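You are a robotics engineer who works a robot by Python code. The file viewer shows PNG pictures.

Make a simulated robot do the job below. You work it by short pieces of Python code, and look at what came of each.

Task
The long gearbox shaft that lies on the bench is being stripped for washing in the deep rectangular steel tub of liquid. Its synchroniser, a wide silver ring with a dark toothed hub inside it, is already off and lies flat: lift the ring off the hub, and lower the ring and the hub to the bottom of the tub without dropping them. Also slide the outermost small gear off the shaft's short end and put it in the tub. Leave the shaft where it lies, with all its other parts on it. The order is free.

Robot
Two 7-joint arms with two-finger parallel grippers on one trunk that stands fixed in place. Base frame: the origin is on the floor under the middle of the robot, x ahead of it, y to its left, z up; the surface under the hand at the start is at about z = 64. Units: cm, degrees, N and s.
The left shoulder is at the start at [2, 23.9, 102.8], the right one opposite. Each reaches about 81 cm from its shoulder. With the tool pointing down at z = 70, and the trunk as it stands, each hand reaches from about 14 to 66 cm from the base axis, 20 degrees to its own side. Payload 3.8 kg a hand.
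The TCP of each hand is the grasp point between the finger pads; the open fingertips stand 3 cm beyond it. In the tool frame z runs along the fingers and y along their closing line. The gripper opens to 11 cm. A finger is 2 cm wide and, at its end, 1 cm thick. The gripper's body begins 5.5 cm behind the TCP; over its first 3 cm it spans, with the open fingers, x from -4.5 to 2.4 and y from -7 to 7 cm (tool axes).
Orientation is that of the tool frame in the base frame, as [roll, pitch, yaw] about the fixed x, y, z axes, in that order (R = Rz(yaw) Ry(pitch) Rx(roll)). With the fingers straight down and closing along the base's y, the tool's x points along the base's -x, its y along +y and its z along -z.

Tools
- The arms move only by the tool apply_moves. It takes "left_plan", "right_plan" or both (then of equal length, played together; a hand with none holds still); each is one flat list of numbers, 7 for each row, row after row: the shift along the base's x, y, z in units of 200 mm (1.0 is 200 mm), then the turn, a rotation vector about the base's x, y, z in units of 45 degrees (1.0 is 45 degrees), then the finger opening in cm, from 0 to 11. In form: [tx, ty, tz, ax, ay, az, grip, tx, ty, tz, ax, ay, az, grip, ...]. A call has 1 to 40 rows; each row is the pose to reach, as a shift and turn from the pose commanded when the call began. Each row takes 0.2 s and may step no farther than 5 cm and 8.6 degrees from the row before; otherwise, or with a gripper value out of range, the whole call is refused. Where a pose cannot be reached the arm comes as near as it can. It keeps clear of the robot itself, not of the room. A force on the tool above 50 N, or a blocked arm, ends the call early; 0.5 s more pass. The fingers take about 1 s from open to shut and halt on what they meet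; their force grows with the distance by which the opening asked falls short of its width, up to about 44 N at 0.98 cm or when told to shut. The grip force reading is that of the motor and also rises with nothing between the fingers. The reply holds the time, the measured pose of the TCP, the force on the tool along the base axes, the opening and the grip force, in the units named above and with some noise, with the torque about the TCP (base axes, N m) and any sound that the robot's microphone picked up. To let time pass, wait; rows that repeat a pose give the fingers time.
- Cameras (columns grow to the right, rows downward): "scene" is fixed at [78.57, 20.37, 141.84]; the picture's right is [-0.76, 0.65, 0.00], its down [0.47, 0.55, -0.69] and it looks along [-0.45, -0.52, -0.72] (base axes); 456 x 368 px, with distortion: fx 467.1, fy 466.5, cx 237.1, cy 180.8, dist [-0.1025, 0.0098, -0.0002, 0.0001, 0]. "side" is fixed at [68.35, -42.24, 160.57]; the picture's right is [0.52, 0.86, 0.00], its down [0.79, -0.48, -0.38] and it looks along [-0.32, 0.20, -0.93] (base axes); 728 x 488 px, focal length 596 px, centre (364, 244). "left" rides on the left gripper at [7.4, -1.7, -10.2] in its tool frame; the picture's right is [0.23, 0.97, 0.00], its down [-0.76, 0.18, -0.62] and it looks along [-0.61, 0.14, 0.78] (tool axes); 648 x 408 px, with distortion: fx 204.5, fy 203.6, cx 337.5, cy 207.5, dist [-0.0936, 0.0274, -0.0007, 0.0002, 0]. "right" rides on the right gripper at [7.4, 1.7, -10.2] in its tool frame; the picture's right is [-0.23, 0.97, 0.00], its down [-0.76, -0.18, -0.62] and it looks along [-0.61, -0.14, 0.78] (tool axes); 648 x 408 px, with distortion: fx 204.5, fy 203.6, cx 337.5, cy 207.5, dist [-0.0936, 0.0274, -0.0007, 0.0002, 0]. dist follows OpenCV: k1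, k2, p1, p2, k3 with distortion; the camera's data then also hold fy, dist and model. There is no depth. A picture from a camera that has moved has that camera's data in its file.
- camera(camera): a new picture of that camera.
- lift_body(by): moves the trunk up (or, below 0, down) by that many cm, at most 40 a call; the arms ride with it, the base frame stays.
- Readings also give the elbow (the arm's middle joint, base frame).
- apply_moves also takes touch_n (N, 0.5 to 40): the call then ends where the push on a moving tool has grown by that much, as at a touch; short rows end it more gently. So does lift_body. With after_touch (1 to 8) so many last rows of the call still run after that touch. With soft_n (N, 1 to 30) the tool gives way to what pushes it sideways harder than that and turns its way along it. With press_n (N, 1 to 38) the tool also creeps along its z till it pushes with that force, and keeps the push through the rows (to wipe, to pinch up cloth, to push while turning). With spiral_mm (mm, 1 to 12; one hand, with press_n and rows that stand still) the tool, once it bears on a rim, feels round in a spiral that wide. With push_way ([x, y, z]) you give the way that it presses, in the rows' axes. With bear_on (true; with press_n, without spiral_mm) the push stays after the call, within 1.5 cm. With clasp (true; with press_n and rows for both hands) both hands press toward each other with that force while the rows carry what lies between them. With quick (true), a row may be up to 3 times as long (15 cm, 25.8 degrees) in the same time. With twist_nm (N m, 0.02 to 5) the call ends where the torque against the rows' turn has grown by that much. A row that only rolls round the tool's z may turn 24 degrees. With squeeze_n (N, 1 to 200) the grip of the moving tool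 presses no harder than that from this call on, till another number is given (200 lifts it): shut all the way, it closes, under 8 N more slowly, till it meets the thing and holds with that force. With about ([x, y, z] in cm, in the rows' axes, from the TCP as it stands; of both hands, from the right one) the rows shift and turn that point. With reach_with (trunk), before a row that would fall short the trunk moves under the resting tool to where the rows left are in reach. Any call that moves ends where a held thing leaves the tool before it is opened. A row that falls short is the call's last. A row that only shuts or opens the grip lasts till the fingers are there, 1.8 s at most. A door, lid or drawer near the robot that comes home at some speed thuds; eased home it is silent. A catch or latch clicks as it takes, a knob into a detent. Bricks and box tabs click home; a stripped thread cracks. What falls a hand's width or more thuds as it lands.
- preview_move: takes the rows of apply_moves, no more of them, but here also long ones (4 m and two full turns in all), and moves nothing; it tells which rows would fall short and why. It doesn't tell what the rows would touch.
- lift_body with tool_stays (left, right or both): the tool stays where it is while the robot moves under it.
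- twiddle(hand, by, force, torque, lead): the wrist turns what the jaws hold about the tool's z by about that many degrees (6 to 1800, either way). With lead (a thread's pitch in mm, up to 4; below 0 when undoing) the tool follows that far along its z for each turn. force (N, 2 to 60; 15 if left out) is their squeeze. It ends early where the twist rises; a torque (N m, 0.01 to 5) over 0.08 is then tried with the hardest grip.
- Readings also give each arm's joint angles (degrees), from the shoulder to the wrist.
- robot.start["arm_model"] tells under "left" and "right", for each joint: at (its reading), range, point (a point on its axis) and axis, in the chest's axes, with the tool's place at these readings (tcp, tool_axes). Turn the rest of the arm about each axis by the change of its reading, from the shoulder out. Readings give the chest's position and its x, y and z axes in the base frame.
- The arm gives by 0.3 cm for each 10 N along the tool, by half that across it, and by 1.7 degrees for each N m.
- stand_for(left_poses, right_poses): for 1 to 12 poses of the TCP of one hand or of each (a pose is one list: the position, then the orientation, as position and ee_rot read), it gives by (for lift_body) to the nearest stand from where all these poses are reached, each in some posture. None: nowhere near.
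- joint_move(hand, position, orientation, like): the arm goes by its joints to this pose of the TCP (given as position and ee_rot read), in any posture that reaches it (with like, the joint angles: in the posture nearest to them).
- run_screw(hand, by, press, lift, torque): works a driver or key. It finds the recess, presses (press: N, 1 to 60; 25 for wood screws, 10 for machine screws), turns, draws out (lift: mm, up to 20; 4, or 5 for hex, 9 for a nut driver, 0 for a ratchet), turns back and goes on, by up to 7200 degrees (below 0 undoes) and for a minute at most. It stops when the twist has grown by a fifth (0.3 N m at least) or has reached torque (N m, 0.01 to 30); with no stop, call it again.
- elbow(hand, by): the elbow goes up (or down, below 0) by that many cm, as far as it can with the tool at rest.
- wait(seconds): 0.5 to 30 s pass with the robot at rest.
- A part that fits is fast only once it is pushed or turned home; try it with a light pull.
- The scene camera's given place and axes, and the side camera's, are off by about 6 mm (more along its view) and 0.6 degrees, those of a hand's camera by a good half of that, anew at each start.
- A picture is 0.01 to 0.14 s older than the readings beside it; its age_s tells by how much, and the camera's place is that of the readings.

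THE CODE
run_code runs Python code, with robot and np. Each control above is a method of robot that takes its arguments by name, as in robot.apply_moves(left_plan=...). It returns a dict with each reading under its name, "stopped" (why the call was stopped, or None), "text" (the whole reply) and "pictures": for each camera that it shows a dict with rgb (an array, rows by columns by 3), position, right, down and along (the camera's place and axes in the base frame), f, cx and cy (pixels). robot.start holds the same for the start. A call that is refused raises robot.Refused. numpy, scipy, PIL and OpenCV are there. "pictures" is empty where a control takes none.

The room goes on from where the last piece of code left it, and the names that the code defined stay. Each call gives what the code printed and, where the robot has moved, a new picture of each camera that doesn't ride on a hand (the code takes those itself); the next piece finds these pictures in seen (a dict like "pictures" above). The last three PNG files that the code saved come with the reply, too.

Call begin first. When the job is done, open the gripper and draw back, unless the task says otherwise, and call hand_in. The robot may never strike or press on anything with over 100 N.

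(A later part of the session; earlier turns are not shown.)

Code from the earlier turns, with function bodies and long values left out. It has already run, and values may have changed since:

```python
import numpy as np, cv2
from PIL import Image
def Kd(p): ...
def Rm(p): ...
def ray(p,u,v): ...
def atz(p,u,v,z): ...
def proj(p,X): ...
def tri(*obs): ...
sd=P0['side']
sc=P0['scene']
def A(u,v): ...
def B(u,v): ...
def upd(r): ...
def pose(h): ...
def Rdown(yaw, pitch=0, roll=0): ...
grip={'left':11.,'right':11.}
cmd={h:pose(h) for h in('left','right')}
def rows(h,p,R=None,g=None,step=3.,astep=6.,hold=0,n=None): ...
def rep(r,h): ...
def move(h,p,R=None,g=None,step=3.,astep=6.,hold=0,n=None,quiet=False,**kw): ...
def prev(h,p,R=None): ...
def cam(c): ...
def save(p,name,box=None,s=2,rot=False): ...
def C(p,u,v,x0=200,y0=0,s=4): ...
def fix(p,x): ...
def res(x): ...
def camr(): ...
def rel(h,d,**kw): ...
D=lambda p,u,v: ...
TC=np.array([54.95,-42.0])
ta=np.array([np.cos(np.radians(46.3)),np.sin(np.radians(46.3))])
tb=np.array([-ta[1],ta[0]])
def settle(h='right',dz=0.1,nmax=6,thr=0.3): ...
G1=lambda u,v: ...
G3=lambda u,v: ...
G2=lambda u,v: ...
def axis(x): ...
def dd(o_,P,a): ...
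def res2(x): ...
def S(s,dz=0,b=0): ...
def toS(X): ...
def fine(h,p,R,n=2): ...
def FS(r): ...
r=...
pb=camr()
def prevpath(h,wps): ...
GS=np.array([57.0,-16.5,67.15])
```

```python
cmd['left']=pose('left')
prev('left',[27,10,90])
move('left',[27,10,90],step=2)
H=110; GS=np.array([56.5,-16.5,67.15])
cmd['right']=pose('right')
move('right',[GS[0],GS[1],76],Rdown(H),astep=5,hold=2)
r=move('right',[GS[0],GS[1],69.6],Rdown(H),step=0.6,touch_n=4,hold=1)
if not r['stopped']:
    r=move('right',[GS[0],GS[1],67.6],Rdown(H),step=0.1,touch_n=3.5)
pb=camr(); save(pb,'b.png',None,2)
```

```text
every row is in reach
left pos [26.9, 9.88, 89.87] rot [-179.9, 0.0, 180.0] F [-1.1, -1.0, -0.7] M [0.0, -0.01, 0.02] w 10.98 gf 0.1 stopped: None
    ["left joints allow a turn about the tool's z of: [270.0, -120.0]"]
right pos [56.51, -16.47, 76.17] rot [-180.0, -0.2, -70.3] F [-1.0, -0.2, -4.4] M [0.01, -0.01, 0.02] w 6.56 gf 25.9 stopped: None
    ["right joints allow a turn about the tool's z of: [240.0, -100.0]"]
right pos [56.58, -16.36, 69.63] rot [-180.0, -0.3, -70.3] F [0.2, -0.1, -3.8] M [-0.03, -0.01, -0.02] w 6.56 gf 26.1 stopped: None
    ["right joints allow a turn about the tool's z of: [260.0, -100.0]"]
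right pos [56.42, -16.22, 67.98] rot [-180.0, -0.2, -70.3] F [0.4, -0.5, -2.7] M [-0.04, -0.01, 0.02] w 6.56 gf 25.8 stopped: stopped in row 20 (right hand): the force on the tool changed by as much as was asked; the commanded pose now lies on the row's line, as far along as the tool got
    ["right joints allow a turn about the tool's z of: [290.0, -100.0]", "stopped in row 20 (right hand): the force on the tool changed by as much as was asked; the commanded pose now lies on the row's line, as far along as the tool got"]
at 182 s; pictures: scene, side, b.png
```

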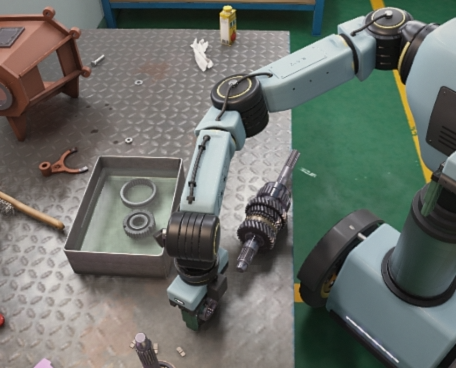

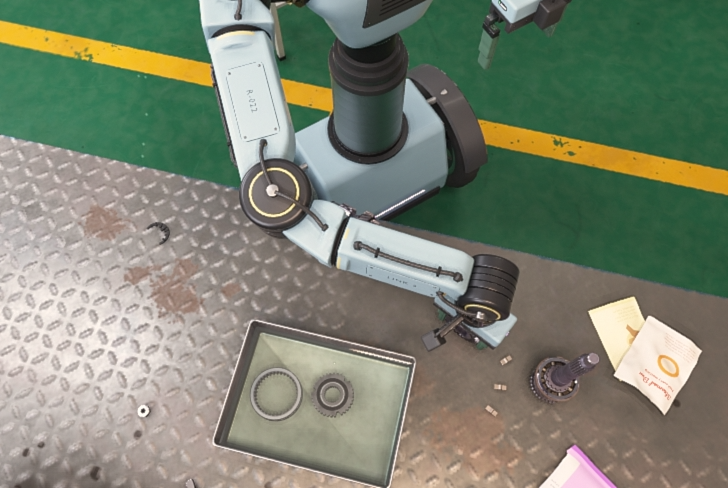

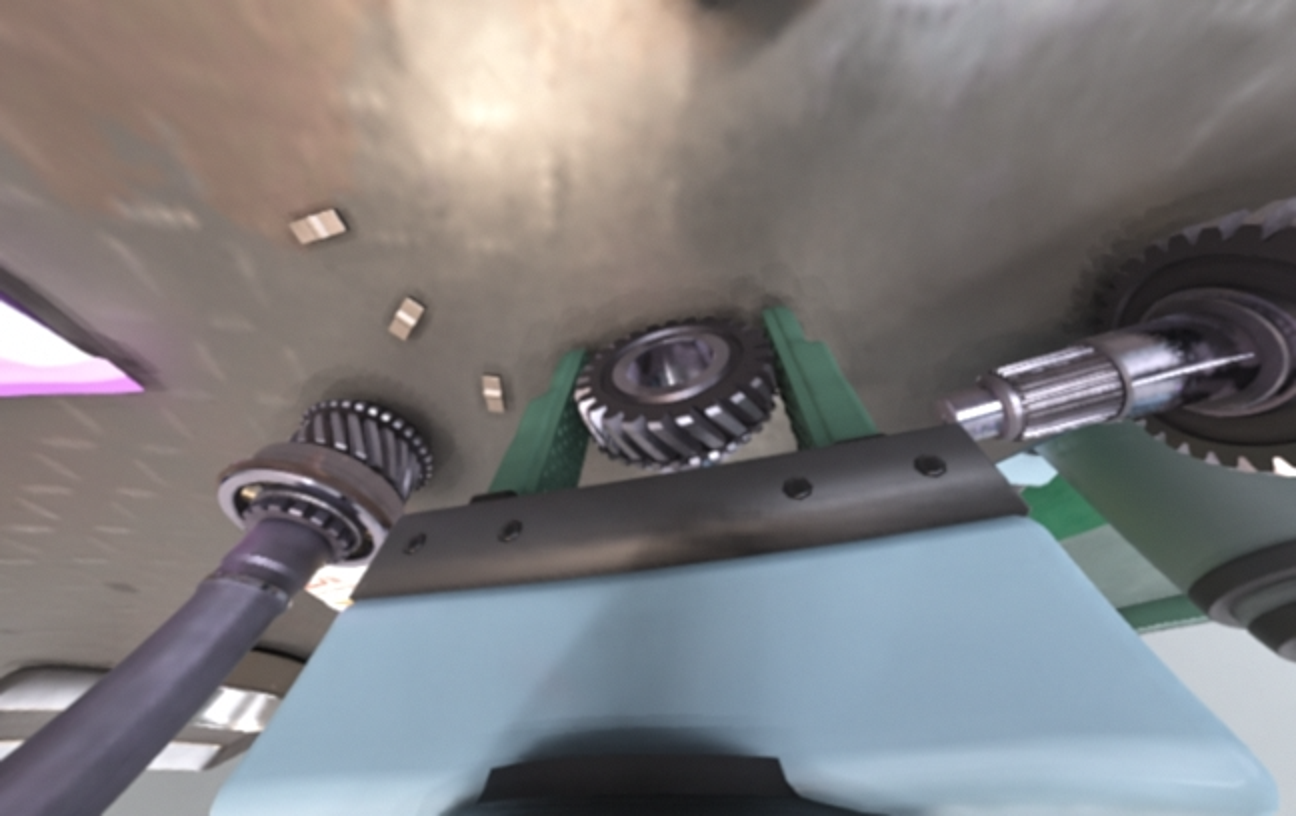

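```python
ok=settle(dz=0.07,thr=-0.8)
print(ok)
if ok:
    GT=pose('right')[0].copy()
    b0=camr()
    rel('right',[0,0,0],g=7.0,hold=4)
    upd(robot.wait(seconds=1))
    b1=camr()
    rel('right',[0,0,0],g=8.5,hold=4)
    upd(robot.wait(seconds=2))
    b2=camr()
    save(np.hstack([b['rgb'][130:260,260:420] for b in(b0,b1,b2)]),'a.png',None,3)
```

```text
[56.42, -16.22, 67.98] [-0.1, 0.6, -3.2] None
[56.42, -16.22, 67.98] [-0.1, 0.3, 0.3] None
True
right pos [56.45, -16.27, 67.87] rot [-179.9, -0.2, -70.3] F [0.2, -0.1, 0.4] M [-0.02, -0.01, -0.04] w 7.01 gf 0.1 stopped: None
    ["right joints allow a turn about the tool's z of: [290.0, -100.0]"]
right pos [56.45, -16.28, 67.87] rot [-179.9, -0.2, -70.3] F [0.2, -0.2, -0.8] M [0.03, -0.01, 0.0] w 8.52 gf 0.2 stopped: None
    ["right joints allow a turn about the tool's z of: [290.0, -100.0]"]
at 191 s; pictures: scene, side, a.png
```

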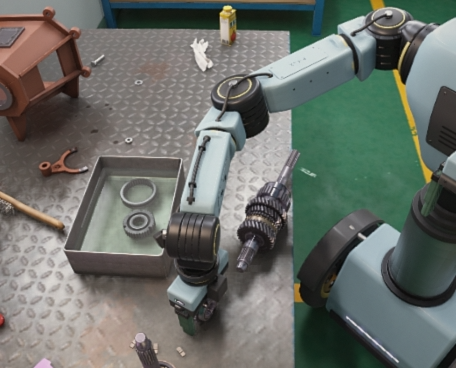

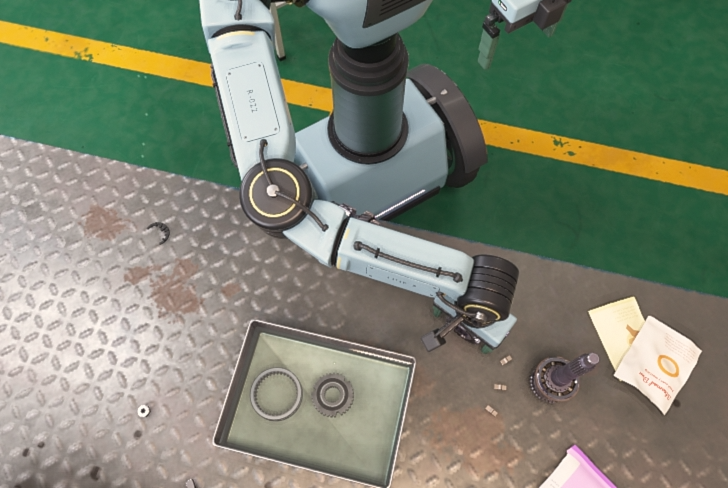

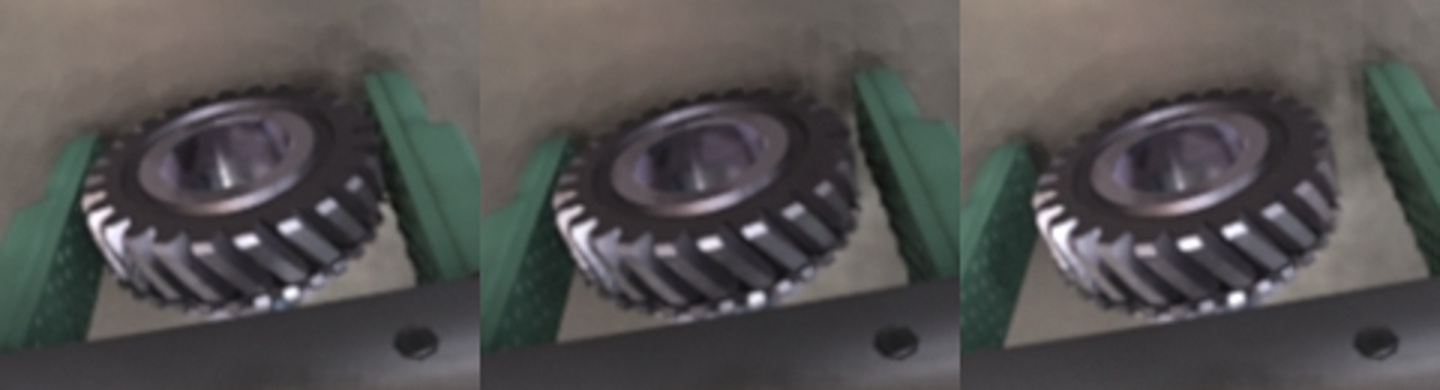

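```python
hv=np.array([np.cos(np.radians(H)),np.sin(np.radians(H)),0]); ly=np.array([-hv[1],hv[0],0])
GC=np.array([GT[0],GT[1],67.13])-0.2*ly+0.2*hv
cmd['right']=pose('right')
rel('right',[0,0,0],g=9.5,hold=2,quiet=True)
move('right',GC+[0,0,7.2],Rdown(H),step=0.8)
for al in(20,40,58):
    Rg=Rdown(H,-al);zt=Rg.apply([0,0,1])
    r=move('right',GC+[0,0,5]-2.2*zt,Rg,astep=4,hold=1,touch_n=6)
    print(r['right_elbow'],r['right_joint angles'],r['chest position'])
    if r['stopped'] or r['right_elbow'][2]<83: break
pb=camr(); save(pb,'b.png',None,2)
```

```text
right pos [56.46, -15.99, 74.25] rot [-179.9, -0.1, -69.8] F [-0.2, 0.4, -0.4] M [0.01, 0.03, -0.03] w 9.51 gf 0.0 stopped: None
    ["right joints allow a turn about the tool's z of: [240.0, -100.0]"]
right pos [56.35, -15.3, 74.13] rot [-179.9, -20.1, -69.9] F [0.1, 0.4, -0.7] M [-0.02, 0.0, -0.04] w 9.51 gf 0.0 stopped: None
    ["right joints allow a turn about the tool's z of: [240.0, -110.0]"]
[33.32, -31.05, 92.48] [84.0, 17.8, -86.3, 70.3, 66.6, -100.2, -59.5] [-0.08, 0.02, 95.37]
right pos [55.94, -14.72, 73.66] rot [179.9, -40.3, -69.7] F [0.1, 0.3, -0.1] M [-0.02, 0.0, -0.04] w 9.51 gf 0.1 stopped: None
    ["right joints allow a turn about the tool's z of: [230.0, -120.0]"]
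[34.14, -26.43, 92.94] [85.5, 10.3, -96.9, 68.8, 56.9, -106.5, -53.7] [-0.1, 0.05, 95.7]
right pos [55.83, -14.33, 73.22] rot [179.9, -58.0, -69.7] F [0.0, 0.9, -0.7] M [0.0, 0.01, -0.01] w 9.51 gf 0.0 stopped: None
    ["right joints allow a turn about the tool's z of: [220.0, -130.0]"]
[34.29, -22.02, 93.66] [88.2, 1.7, -112.8, 64.1, 56.0, -109.0, -48.2] [0.0, -0.04, 95.8]
at 199 s; pictures: scene, side, b.png
```

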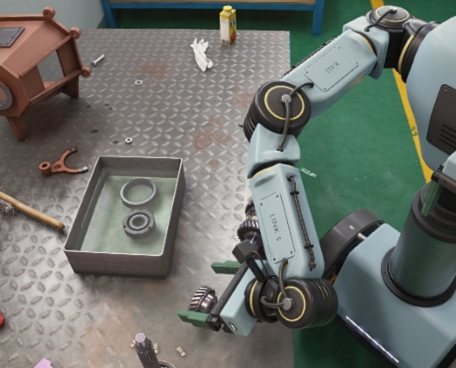

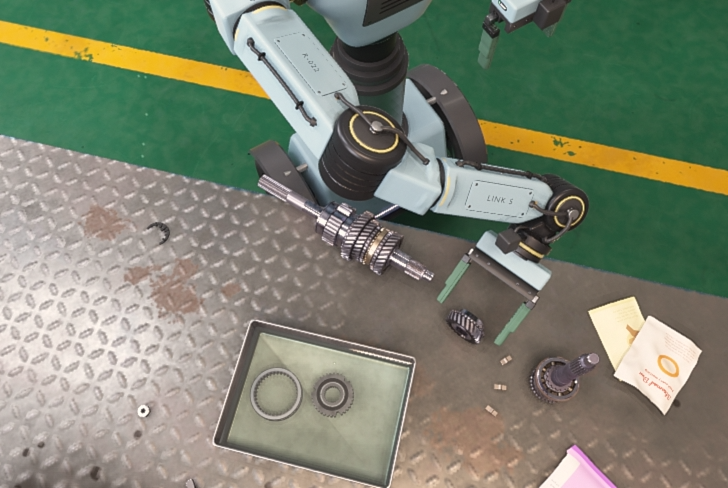

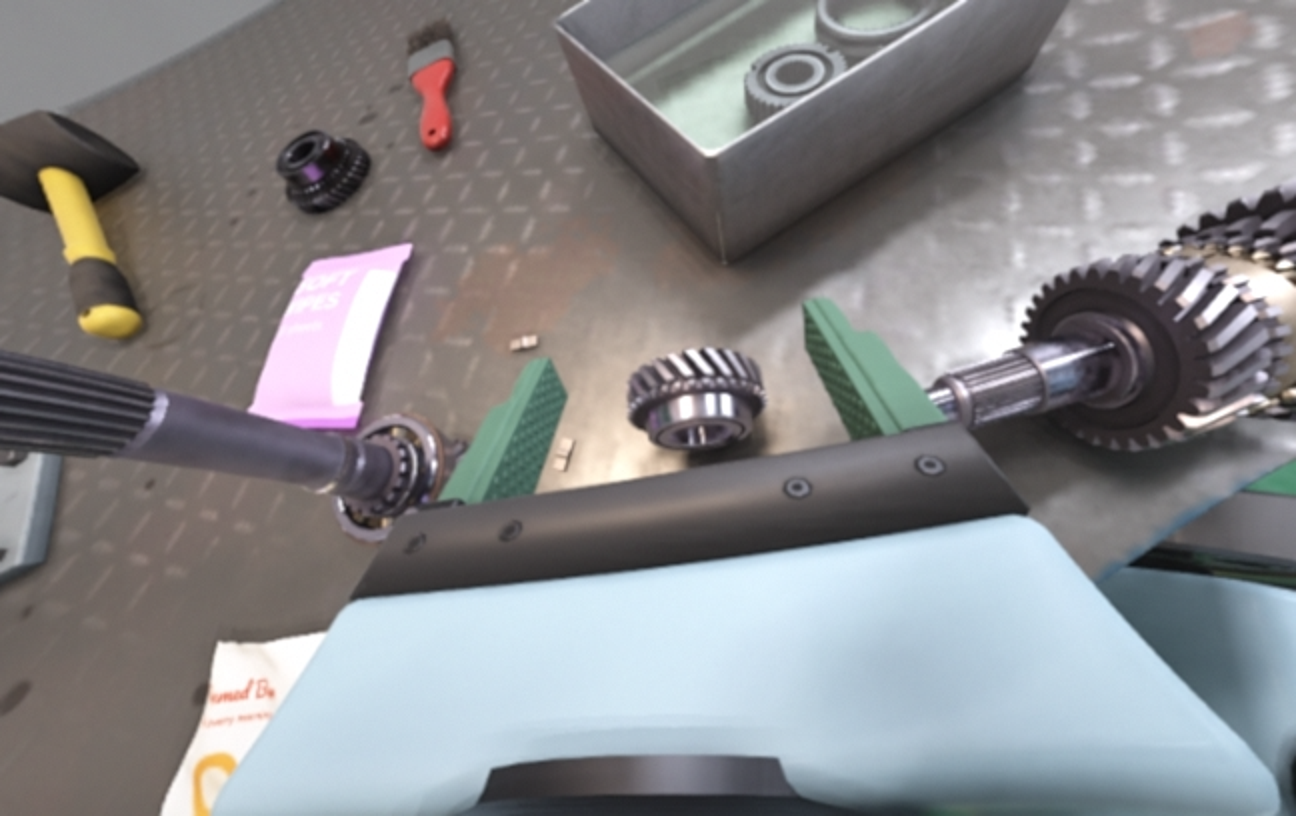

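```python
def overlay(p,box,name,s=4):
    im=cv2.resize(np.ascontiguousarray(p['rgb'][box[1]:box[3],box[0]:box[2]]),None,fx=s,fy=s,interpolation=cv2.INTER_CUBIC)
    th=np.linspace(0,2*np.pi,48)
    for off,rad,col in((-1.4,3.25,(255,0,0)),(0.4,3.25,(0,255,0)),(1.5,2.25,(0,255,255))):
        X=GC+off*hv+rad*(np.outer(np.cos(th),ly)+np.outer(np.sin(th),[0,0,1]))
        for u in (proj(p,X)-box[:2]+.5)*s: cv2.circle(im,(int(u[0]),int(u[1])),2,col,-1)
    Image.fromarray(im).save(name)
overlay(pb,(270,130,430,260),'a.png',6)
Rg=Rdown(H,-58);zt=Rg.apply([0,0,1])
cmd['right']=pose('right')
r=move('right',GC-2.2*zt,Rg,g=8.6,step=0.4,hold=2,touch_n=3)
print(r['right_elbow'])
pb=camr(); overlay(pb,(270,130,430,260),'b.png',6)
sv=cam('side'); save(sv,'c.png',(400,230,580,380),6)
```

```text
right pos [55.94, -14.15, 68.42] rot [179.9, -58.1, -69.7] F [0.0, 0.0, -0.5] M [0.06, 0.01, 0.02] w 8.54 gf 0.1 stopped: None
    ["right joints allow a turn about the tool's z of: [230.0, -130.0]"]
[33.79, -20.87, 90.53]
at 202 s; pictures: scene, side, a.png, b.png, c.png
```

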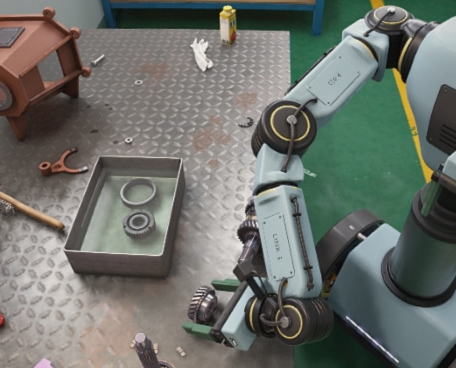

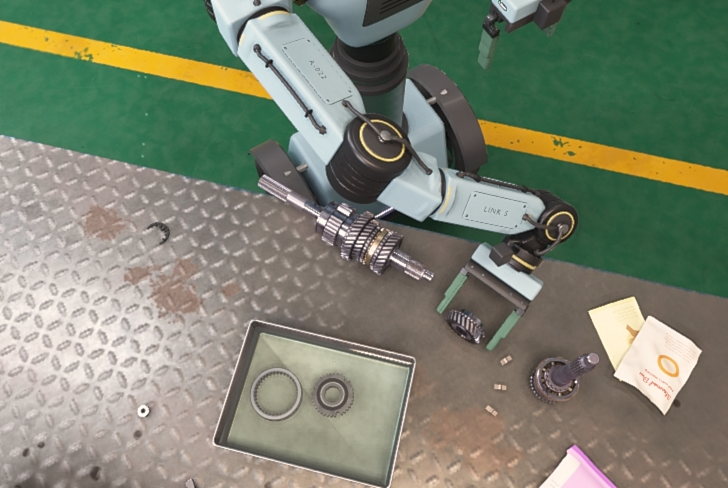

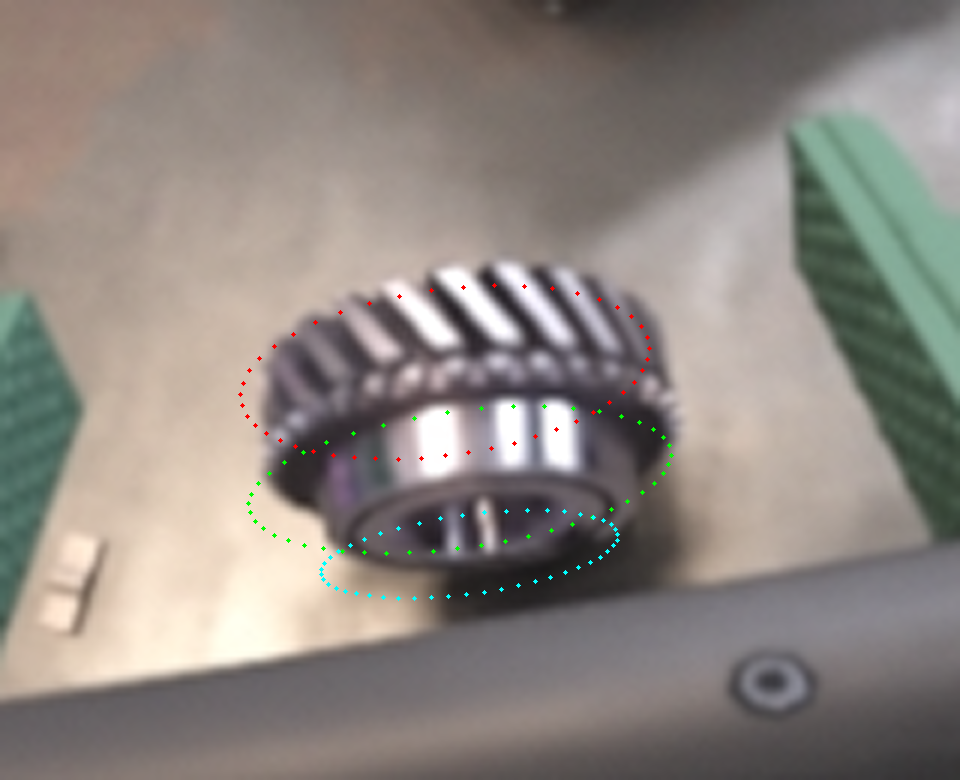

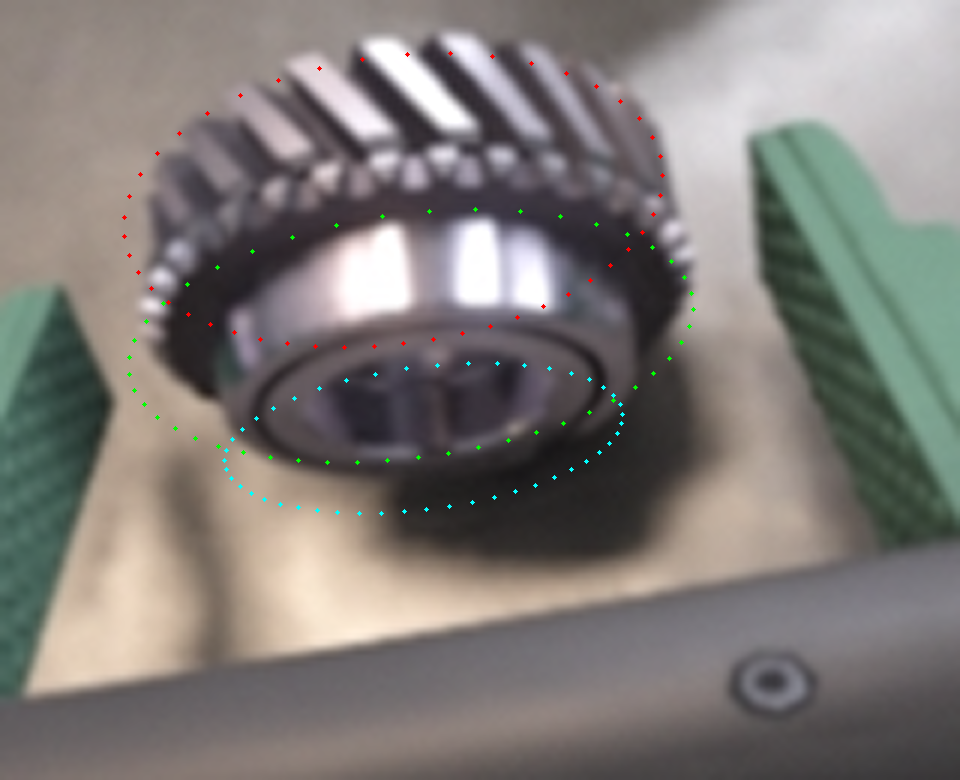

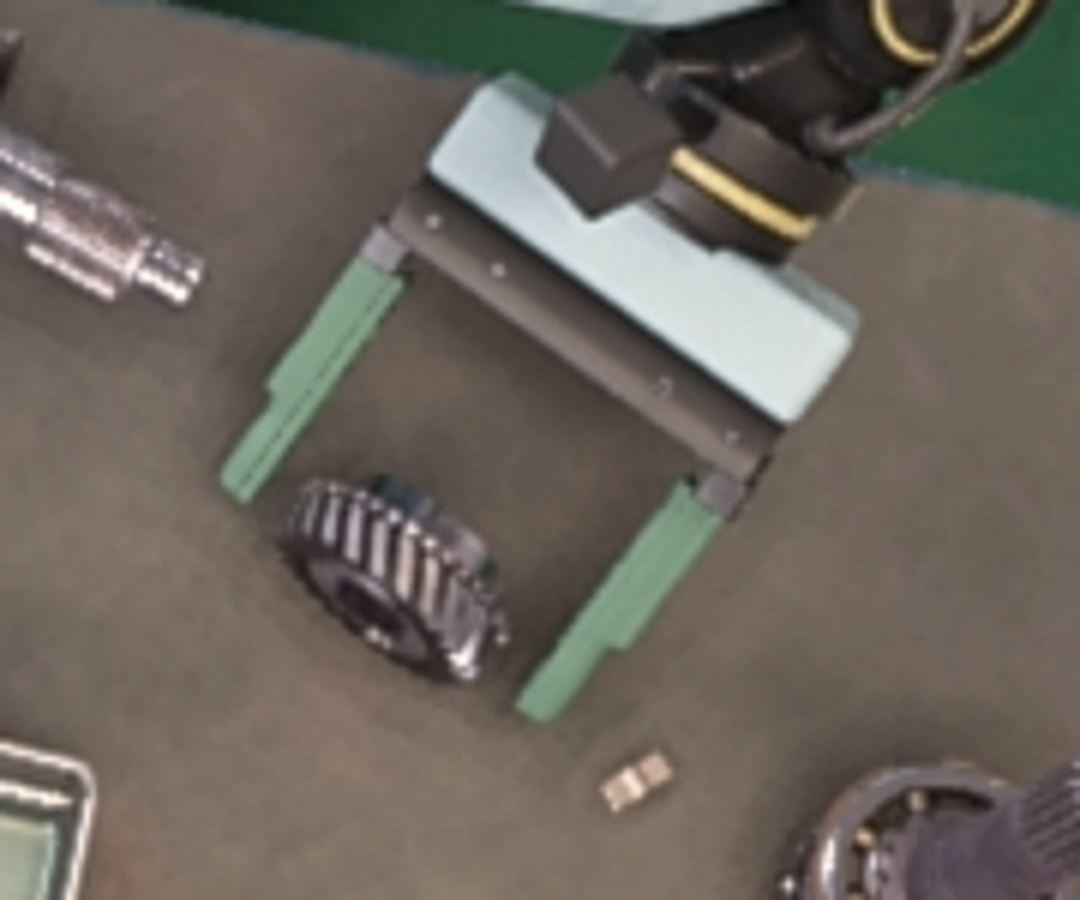

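```python
GC=GC-0.35*hv+0.12*ly
cmd['right']=pose('right')
r=move('right',GC-2.15*zt,Rg,g=8.0,step=0.2,hold=3,touch_n=3)
r=rel('right',[0,0,0],g=7.0,hold=3,squeeze_n=7)
r=rel('right',[0,0,0],g=0,hold=6,squeeze_n=7)
r=rel('right',[0,0,0],g=0,hold=5,squeeze_n=38)
b0=camr()
r=rel('right',[0,0,1.0],step=0.15,hold=4)
b1=camr()
save(np.hstack([b['rgb'][120:260,260:420] for b in(b0,b1)]),'a.png',None,4)
sv=cam('side'); save(sv,'c.png',(400,230,580,380),6)
```

```text
right pos [55.93, -14.63, 68.17] rot [179.9, -58.0, -70.2] F [-0.7, -0.8, -0.2] M [0.02, 0.06, -0.01] w 7.95 gf 0.1 stopped: None
    ["right joints allow a turn about the tool's z of: [230.0, -130.0]"]
right pos [55.93, -14.62, 68.18] rot [179.9, -58.0, -70.2] F [-0.2, 0.2, -0.1] M [-0.01, 0.0, 0.0] w 7.05 gf 0.1 stopped: None
    ["right joints allow a turn about the tool's z of: [230.0, -130.0]"]
right pos [55.94, -14.62, 68.19] rot [179.9, -58.0, -70.2] F [-0.1, 0.0, -0.1] M [0.03, 0.0, 0.03] w 6.55 gf 6.2 stopped: None
    ["right joints allow a turn about the tool's z of: [230.0, -130.0]"]
right pos [55.94, -14.62, 68.19] rot [179.9, -58.0, -70.2] F [-0.1, -0.2, 0.0] M [-0.01, 0.0, 0.06] w 6.53 gf 34.4 stopped: None
    ["right joints allow a turn about the tool's z of: [230.0, -130.0]"]
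right pos [55.98, -14.64, 69.12] rot [180.0, -58.0, -70.2] F [0.9, 0.2, -3.7] M [0.07, 0.03, 0.05] w 6.53 gf 34.3 stopped: None
    ["right joints allow a turn about the tool's z of: [230.0, -130.0]"]
at 210 s; pictures: scene, side, a.png, c.png
```

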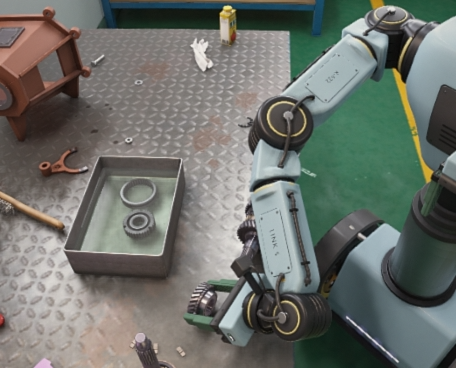

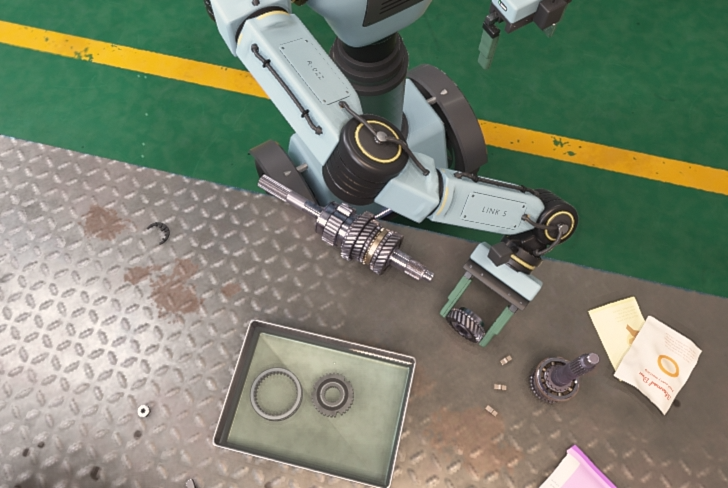

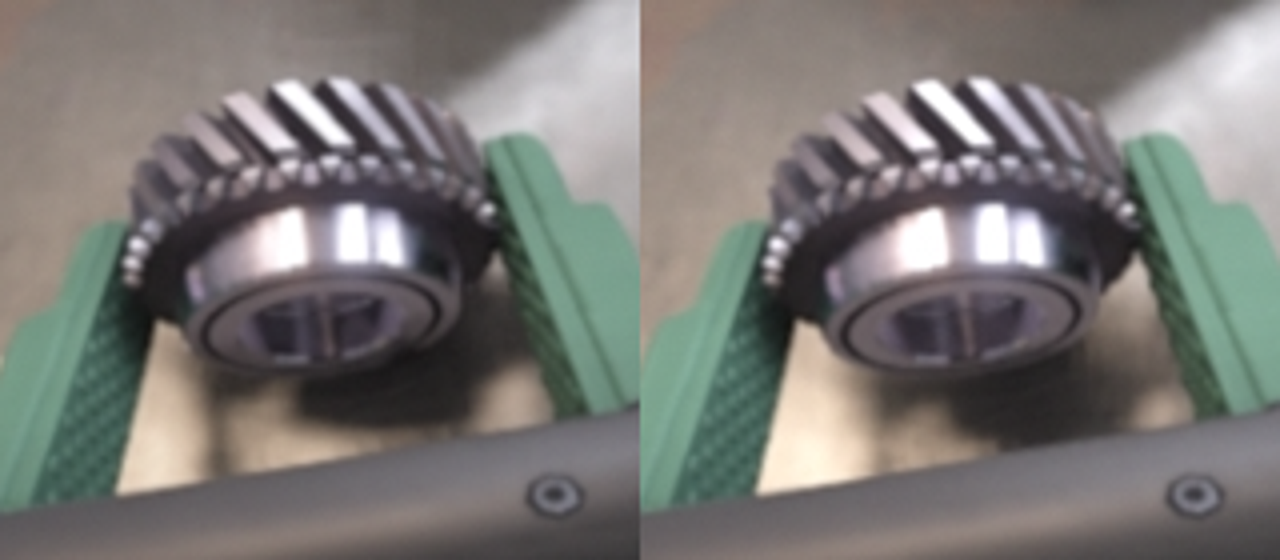

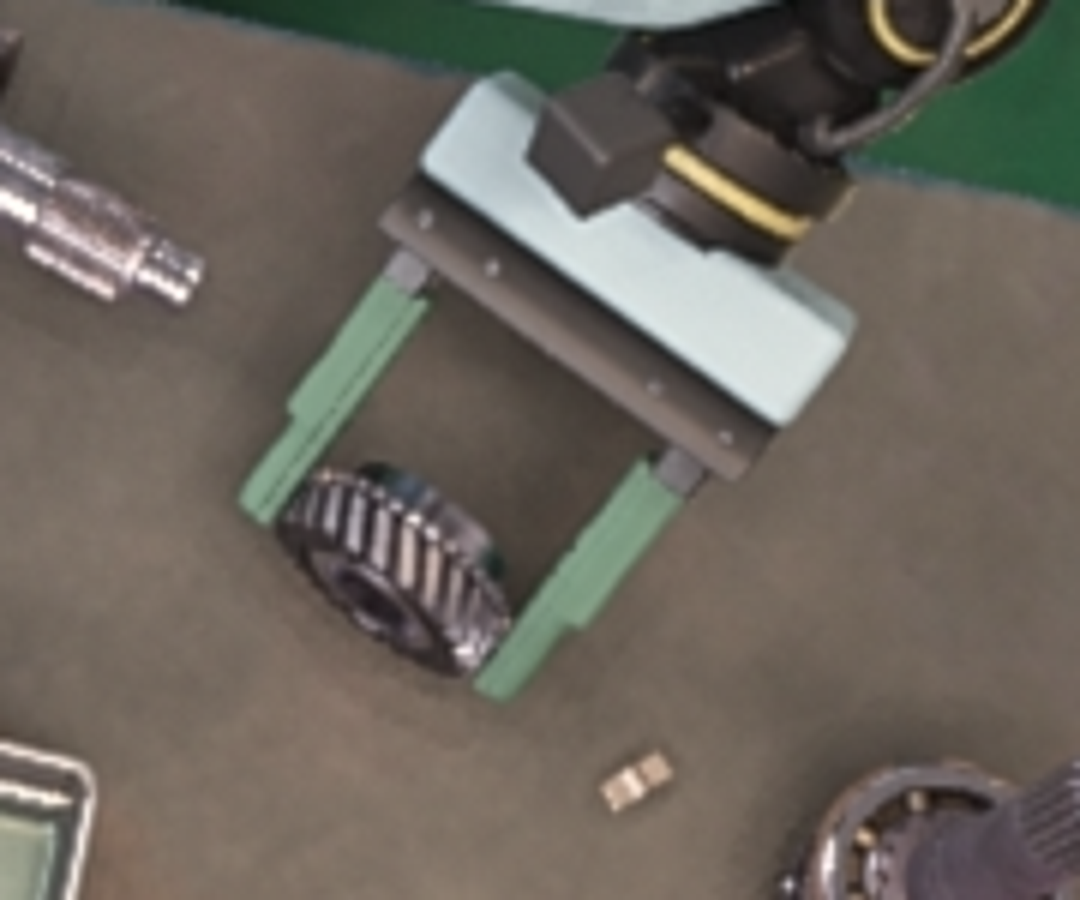

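```python
def gmove(c,R,**kw):
    return move('right',np.array(c,float)-2.15*R.apply([0,0,1]),R,**kw)
cmd['right']=pose('right')
gmove(GC+[0,0,5],Rg,step=0.6)
gmove(GC+[0,0,5],Rdown(H,-30),astep=3)
gmove(GC+[0,0,5],Rdown(H,0),astep=3,hold=1)
b2=camr()
gmove(GC+[0,0,11],Rdown(H,0),step=1)
T3=TC+8.1*ta-0.3*tb
gmove([*T3,78.2],Rdown(46.3,0),step=1.2,astep=3.5,hold=1)
r=gmove([*T3,78.2],Rdown(46.3,32),astep=3,hold=3)
print(r['right_elbow'],r['right_joint angles'])
b3=camr()
save(np.hstack([b['rgb'][120:260,260:420] for b in(b1,b2,b3)]),'a.png',None,3)
save(b3,'b.png',None,2)
```

```text
right pos [55.81, -14.57, 73.12] rot [179.9, -57.7, -70.2] F [-0.4, 0.2, -3.9] M [0.06, -0.01, -0.02] w 6.53 gf 34.1 stopped: None
    ["right joints allow a turn about the tool's z of: [220.0, -130.0]"]
right pos [56.17, -15.29, 74.16] rot [179.9, -30.0, -69.8] F [0.7, -0.3, -4.5] M [0.03, 0.02, -0.01] w 6.53 gf 33.9 stopped: None
    ["right joints allow a turn about the tool's z of: [230.0, -120.0]"]
right pos [56.55, -16.36, 74.42] rot [179.9, 0.0, -69.8] F [-0.7, 0.5, -4.2] M [0.03, 0.03, 0.01] w 6.53 gf 33.8 stopped: None
    ["right joints allow a turn about the tool's z of: [240.0, -100.0]"]
right pos [56.48, -16.14, 80.31] rot [179.9, -0.1, -69.8] F [0.5, 0.7, -4.2] M [0.0, 0.02, 0.03] w 6.53 gf 34.3 stopped: None
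    ["right joints allow a turn about the tool's z of: [240.0, -100.0]"]
right pos [60.74, -36.32, 80.31] rot [179.9, 0.0, -133.6] F [0.5, -0.4, -3.6] M [-0.03, 0.0, 0.0] w 6.53 gf 34.1 stopped: None
    ["right joints allow a turn about the tool's z of: [210.0, -130.0]"]
right pos [59.92, -37.2, 80.14] rot [179.7, 31.9, -133.7] F [0.4, 0.0, -3.8] M [-0.04, 0.0, -0.04] w 6.53 gf 33.9 stopped: None
    ["right joints allow a turn about the tool's z of: [210.0, -130.0]"]
[23.63, -47.89, 92.45] [80.3, 52.9, -70.6, 66.9, 98.3, -71.9, -35.6]
at 226 s; pictures: scene, side, a.png, b.png
```

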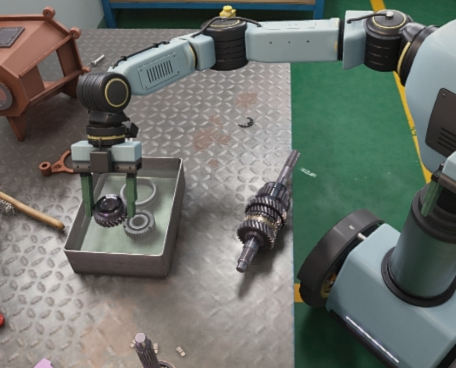

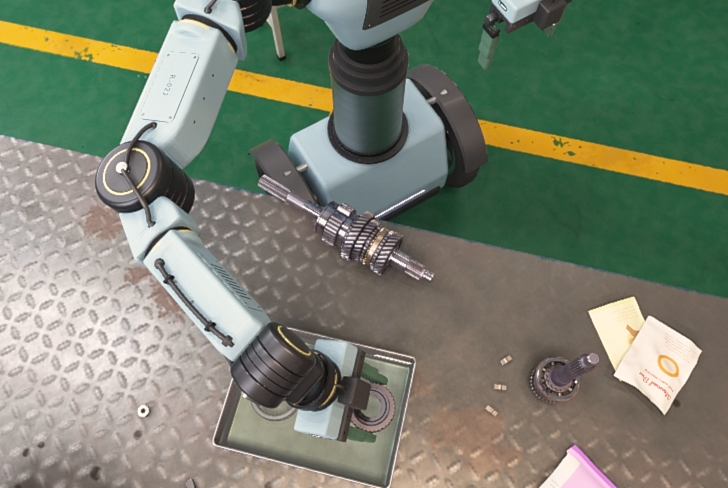

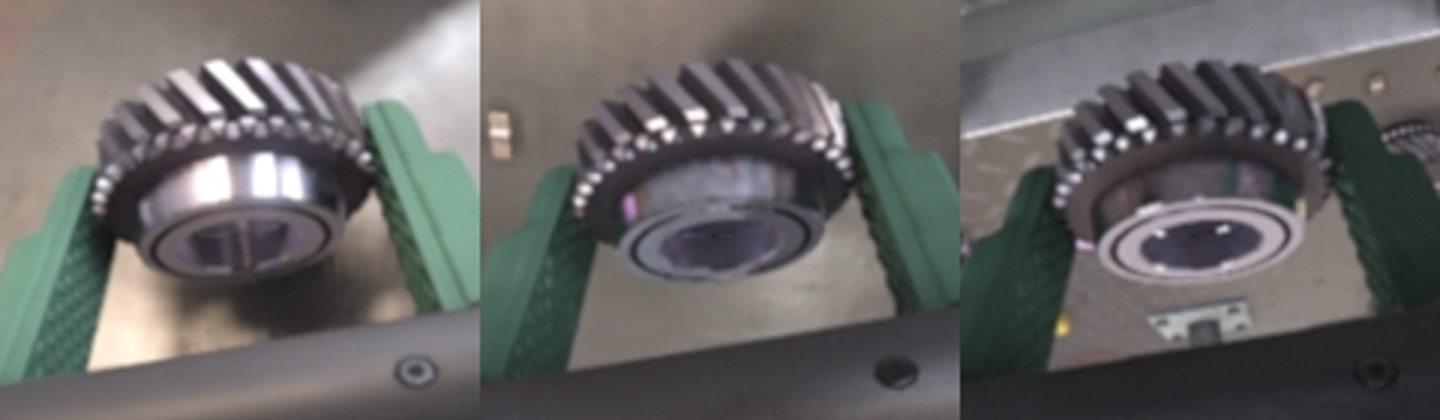

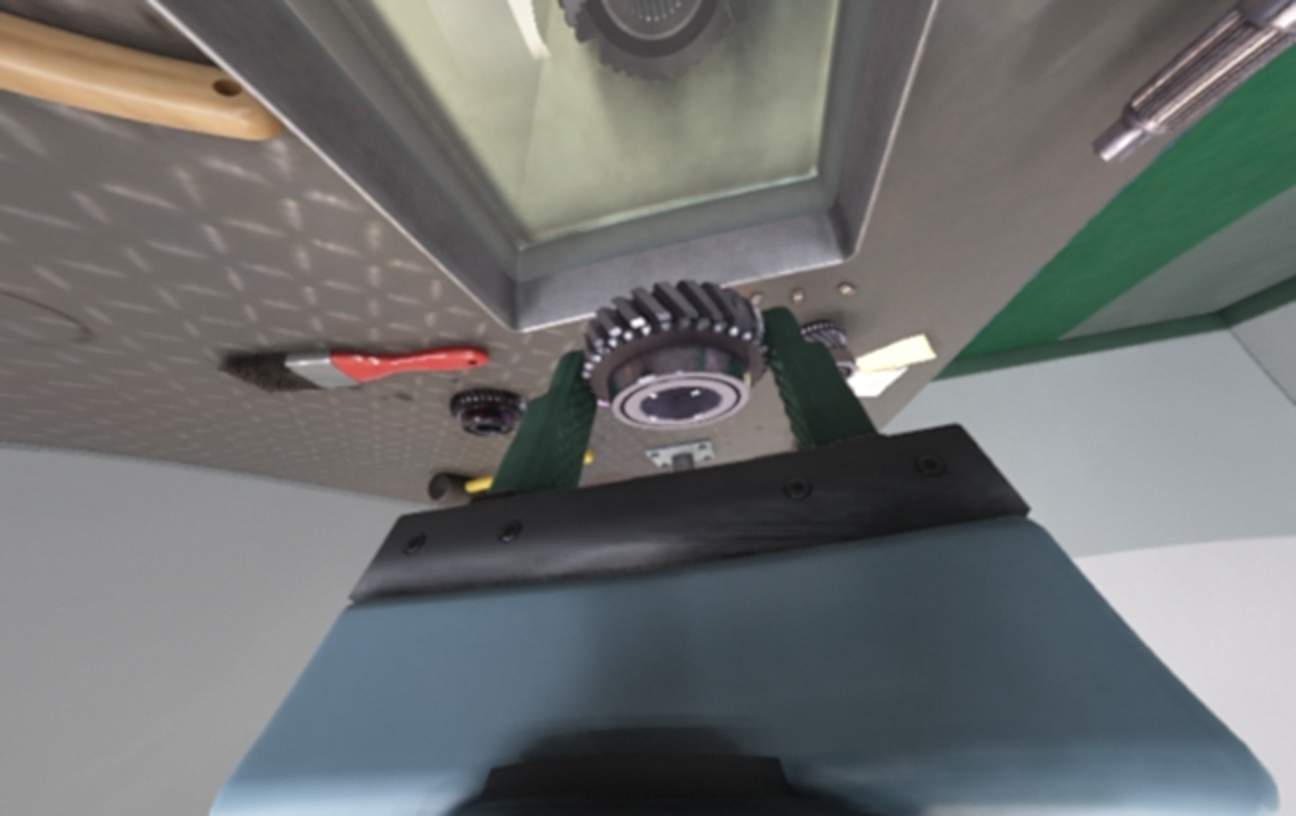

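```python
for uv in((848,262),(520,331),(680,298),(900,110),(300,140)):
    X=atz(*D(b3,*uv),71.55)[:2]-TC; print(uv,round(X@ta,2),round(X@tb,2))
R3=Rdown(46.3,32)
cmd['right']=pose('right')
r=gmove([*T3,70.5],R3,step=0.5,touch_n=3.5,hold=1)
b4=camr(); save(b4,'a.png',None,2)
print(r['right_elbow'])
sv=cam('scene'); save(sv,'c.png',(40,110,200,290),5)
```

```text
(848, 262) 13.03 8.67
(520, 331) 12.84 -9.2
(680, 298) 13.14 -0.09
(900, 110) 5.24 8.95
(300, 140) 0.94 -9.7
right pos [60.04, -37.06, 72.26] rot [179.8, 31.9, -133.7] F [-0.4, 0.6, -3.8] M [-0.02, 0.04, 0.04] w 6.53 gf 34.5 stopped: None
    ["right joints allow a turn about the tool's z of: [210.0, -130.0]"]
[23.37, -47.24, 88.83]
at 229 s; pictures: scene, side, a.png, c.png
```

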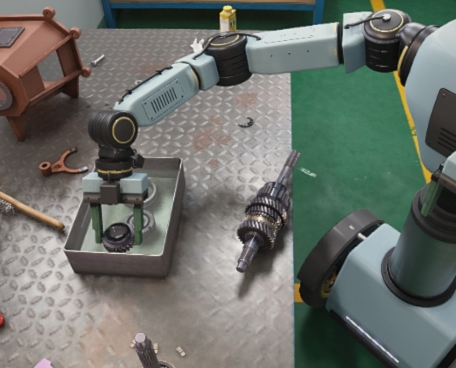

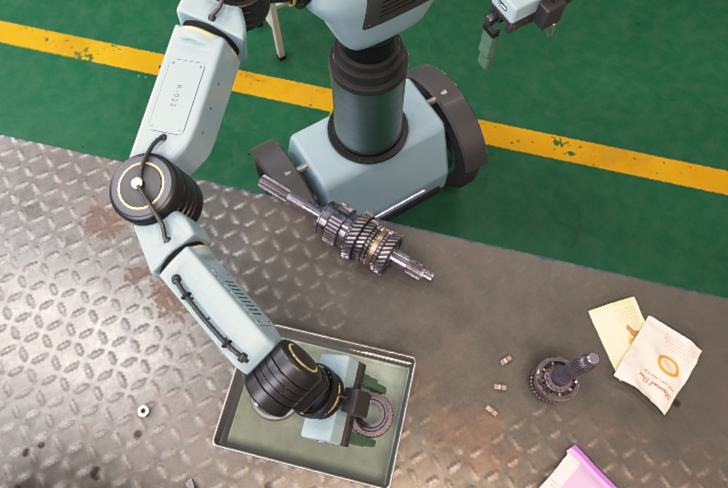

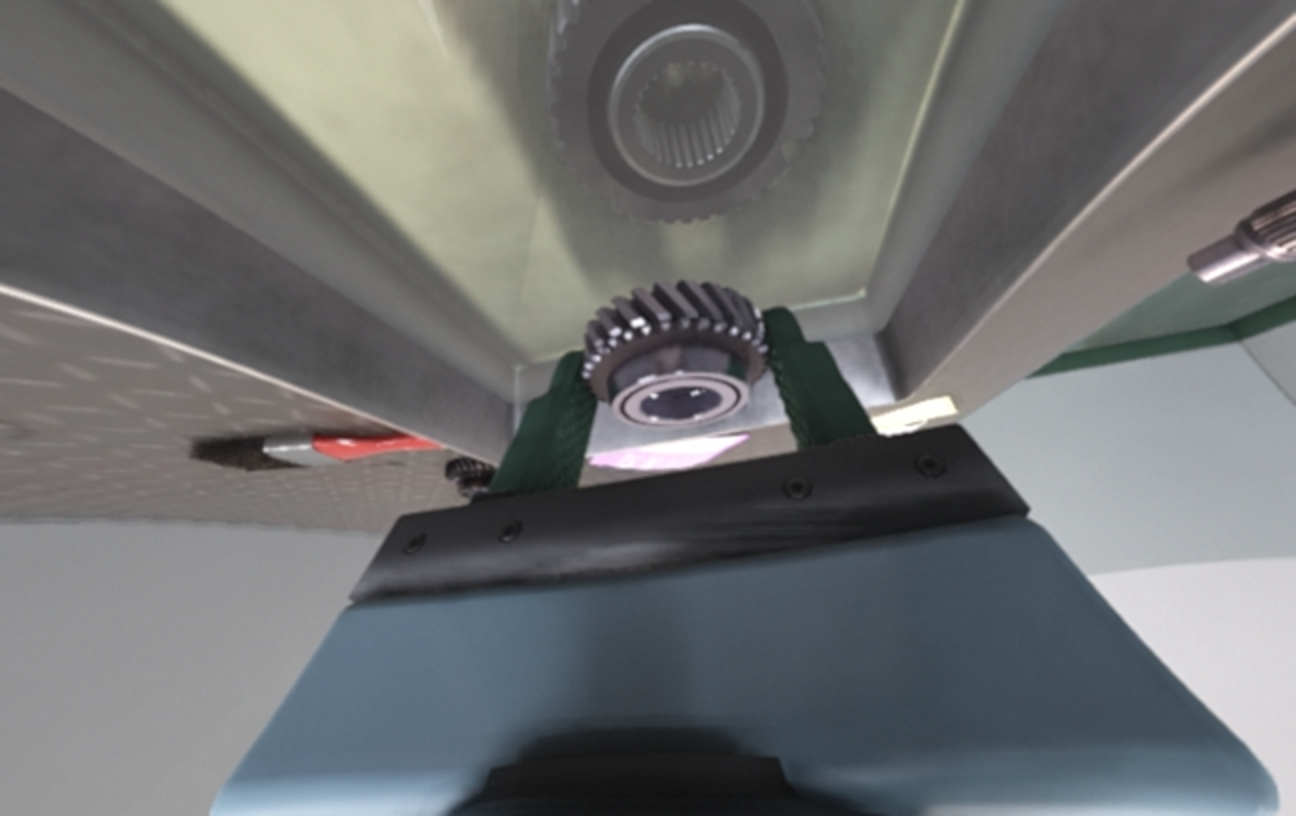

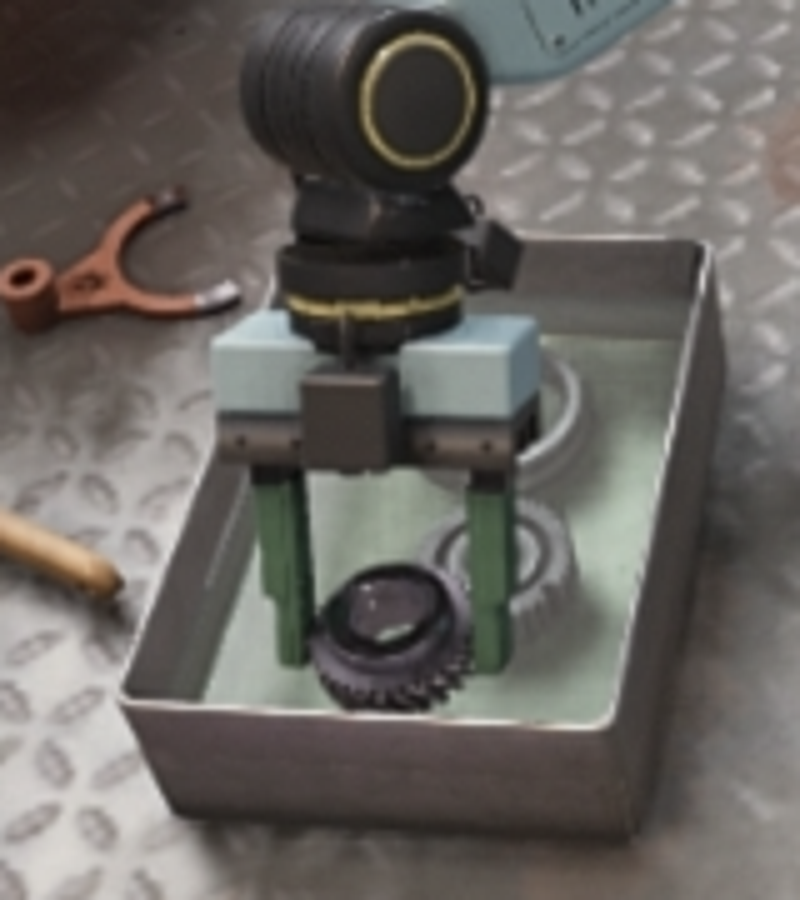

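```python
r=gmove([*T3,67.0],R3,step=0.3,touch_n=3.5)
if not r['stopped']:
    r=gmove([*T3,65.2],R3,step=0.1,touch_n=3.5)
print(pose('right')[0]+2.15*R3.apply([0,0,1]))
b4=camr(); save(b4,'a.png',None,2)
sv=cam('scene'); save(sv,'c.png',(40,110,200,290),5)
```

```text
right pos [60.06, -37.17, 68.71] rot [179.7, 31.9, -133.7] F [-0.2, 0.3, -3.5] M [-0.04, -0.02, 0.04] w 6.53 gf 34.5 stopped: None
    ["right joints allow a turn about the tool's z of: [210.0, -130.0]"]
right pos [60.01, -37.24, 67.44] rot [179.8, 31.9, -133.7] F [0.3, -0.7, -3.5] M [-0.03, 0.0, -0.01] w 6.53 gf 34.1 stopped: stopped in row 15 (right hand): the force on the tool changed by as much as was asked; the commanded pose now lies on the row's line, as far along as the tool got
    ["right joints allow a turn about the tool's z of: [220.0, -130.0]", "stopped in row 15 (right hand): the force on the tool changed by as much as was asked; the commanded pose now lies on the row's line, as far along as the tool got"]
[ 60.79714058 -36.41630443  65.61669659]
at 236 s; pictures: scene, side, a.png, c.png
```

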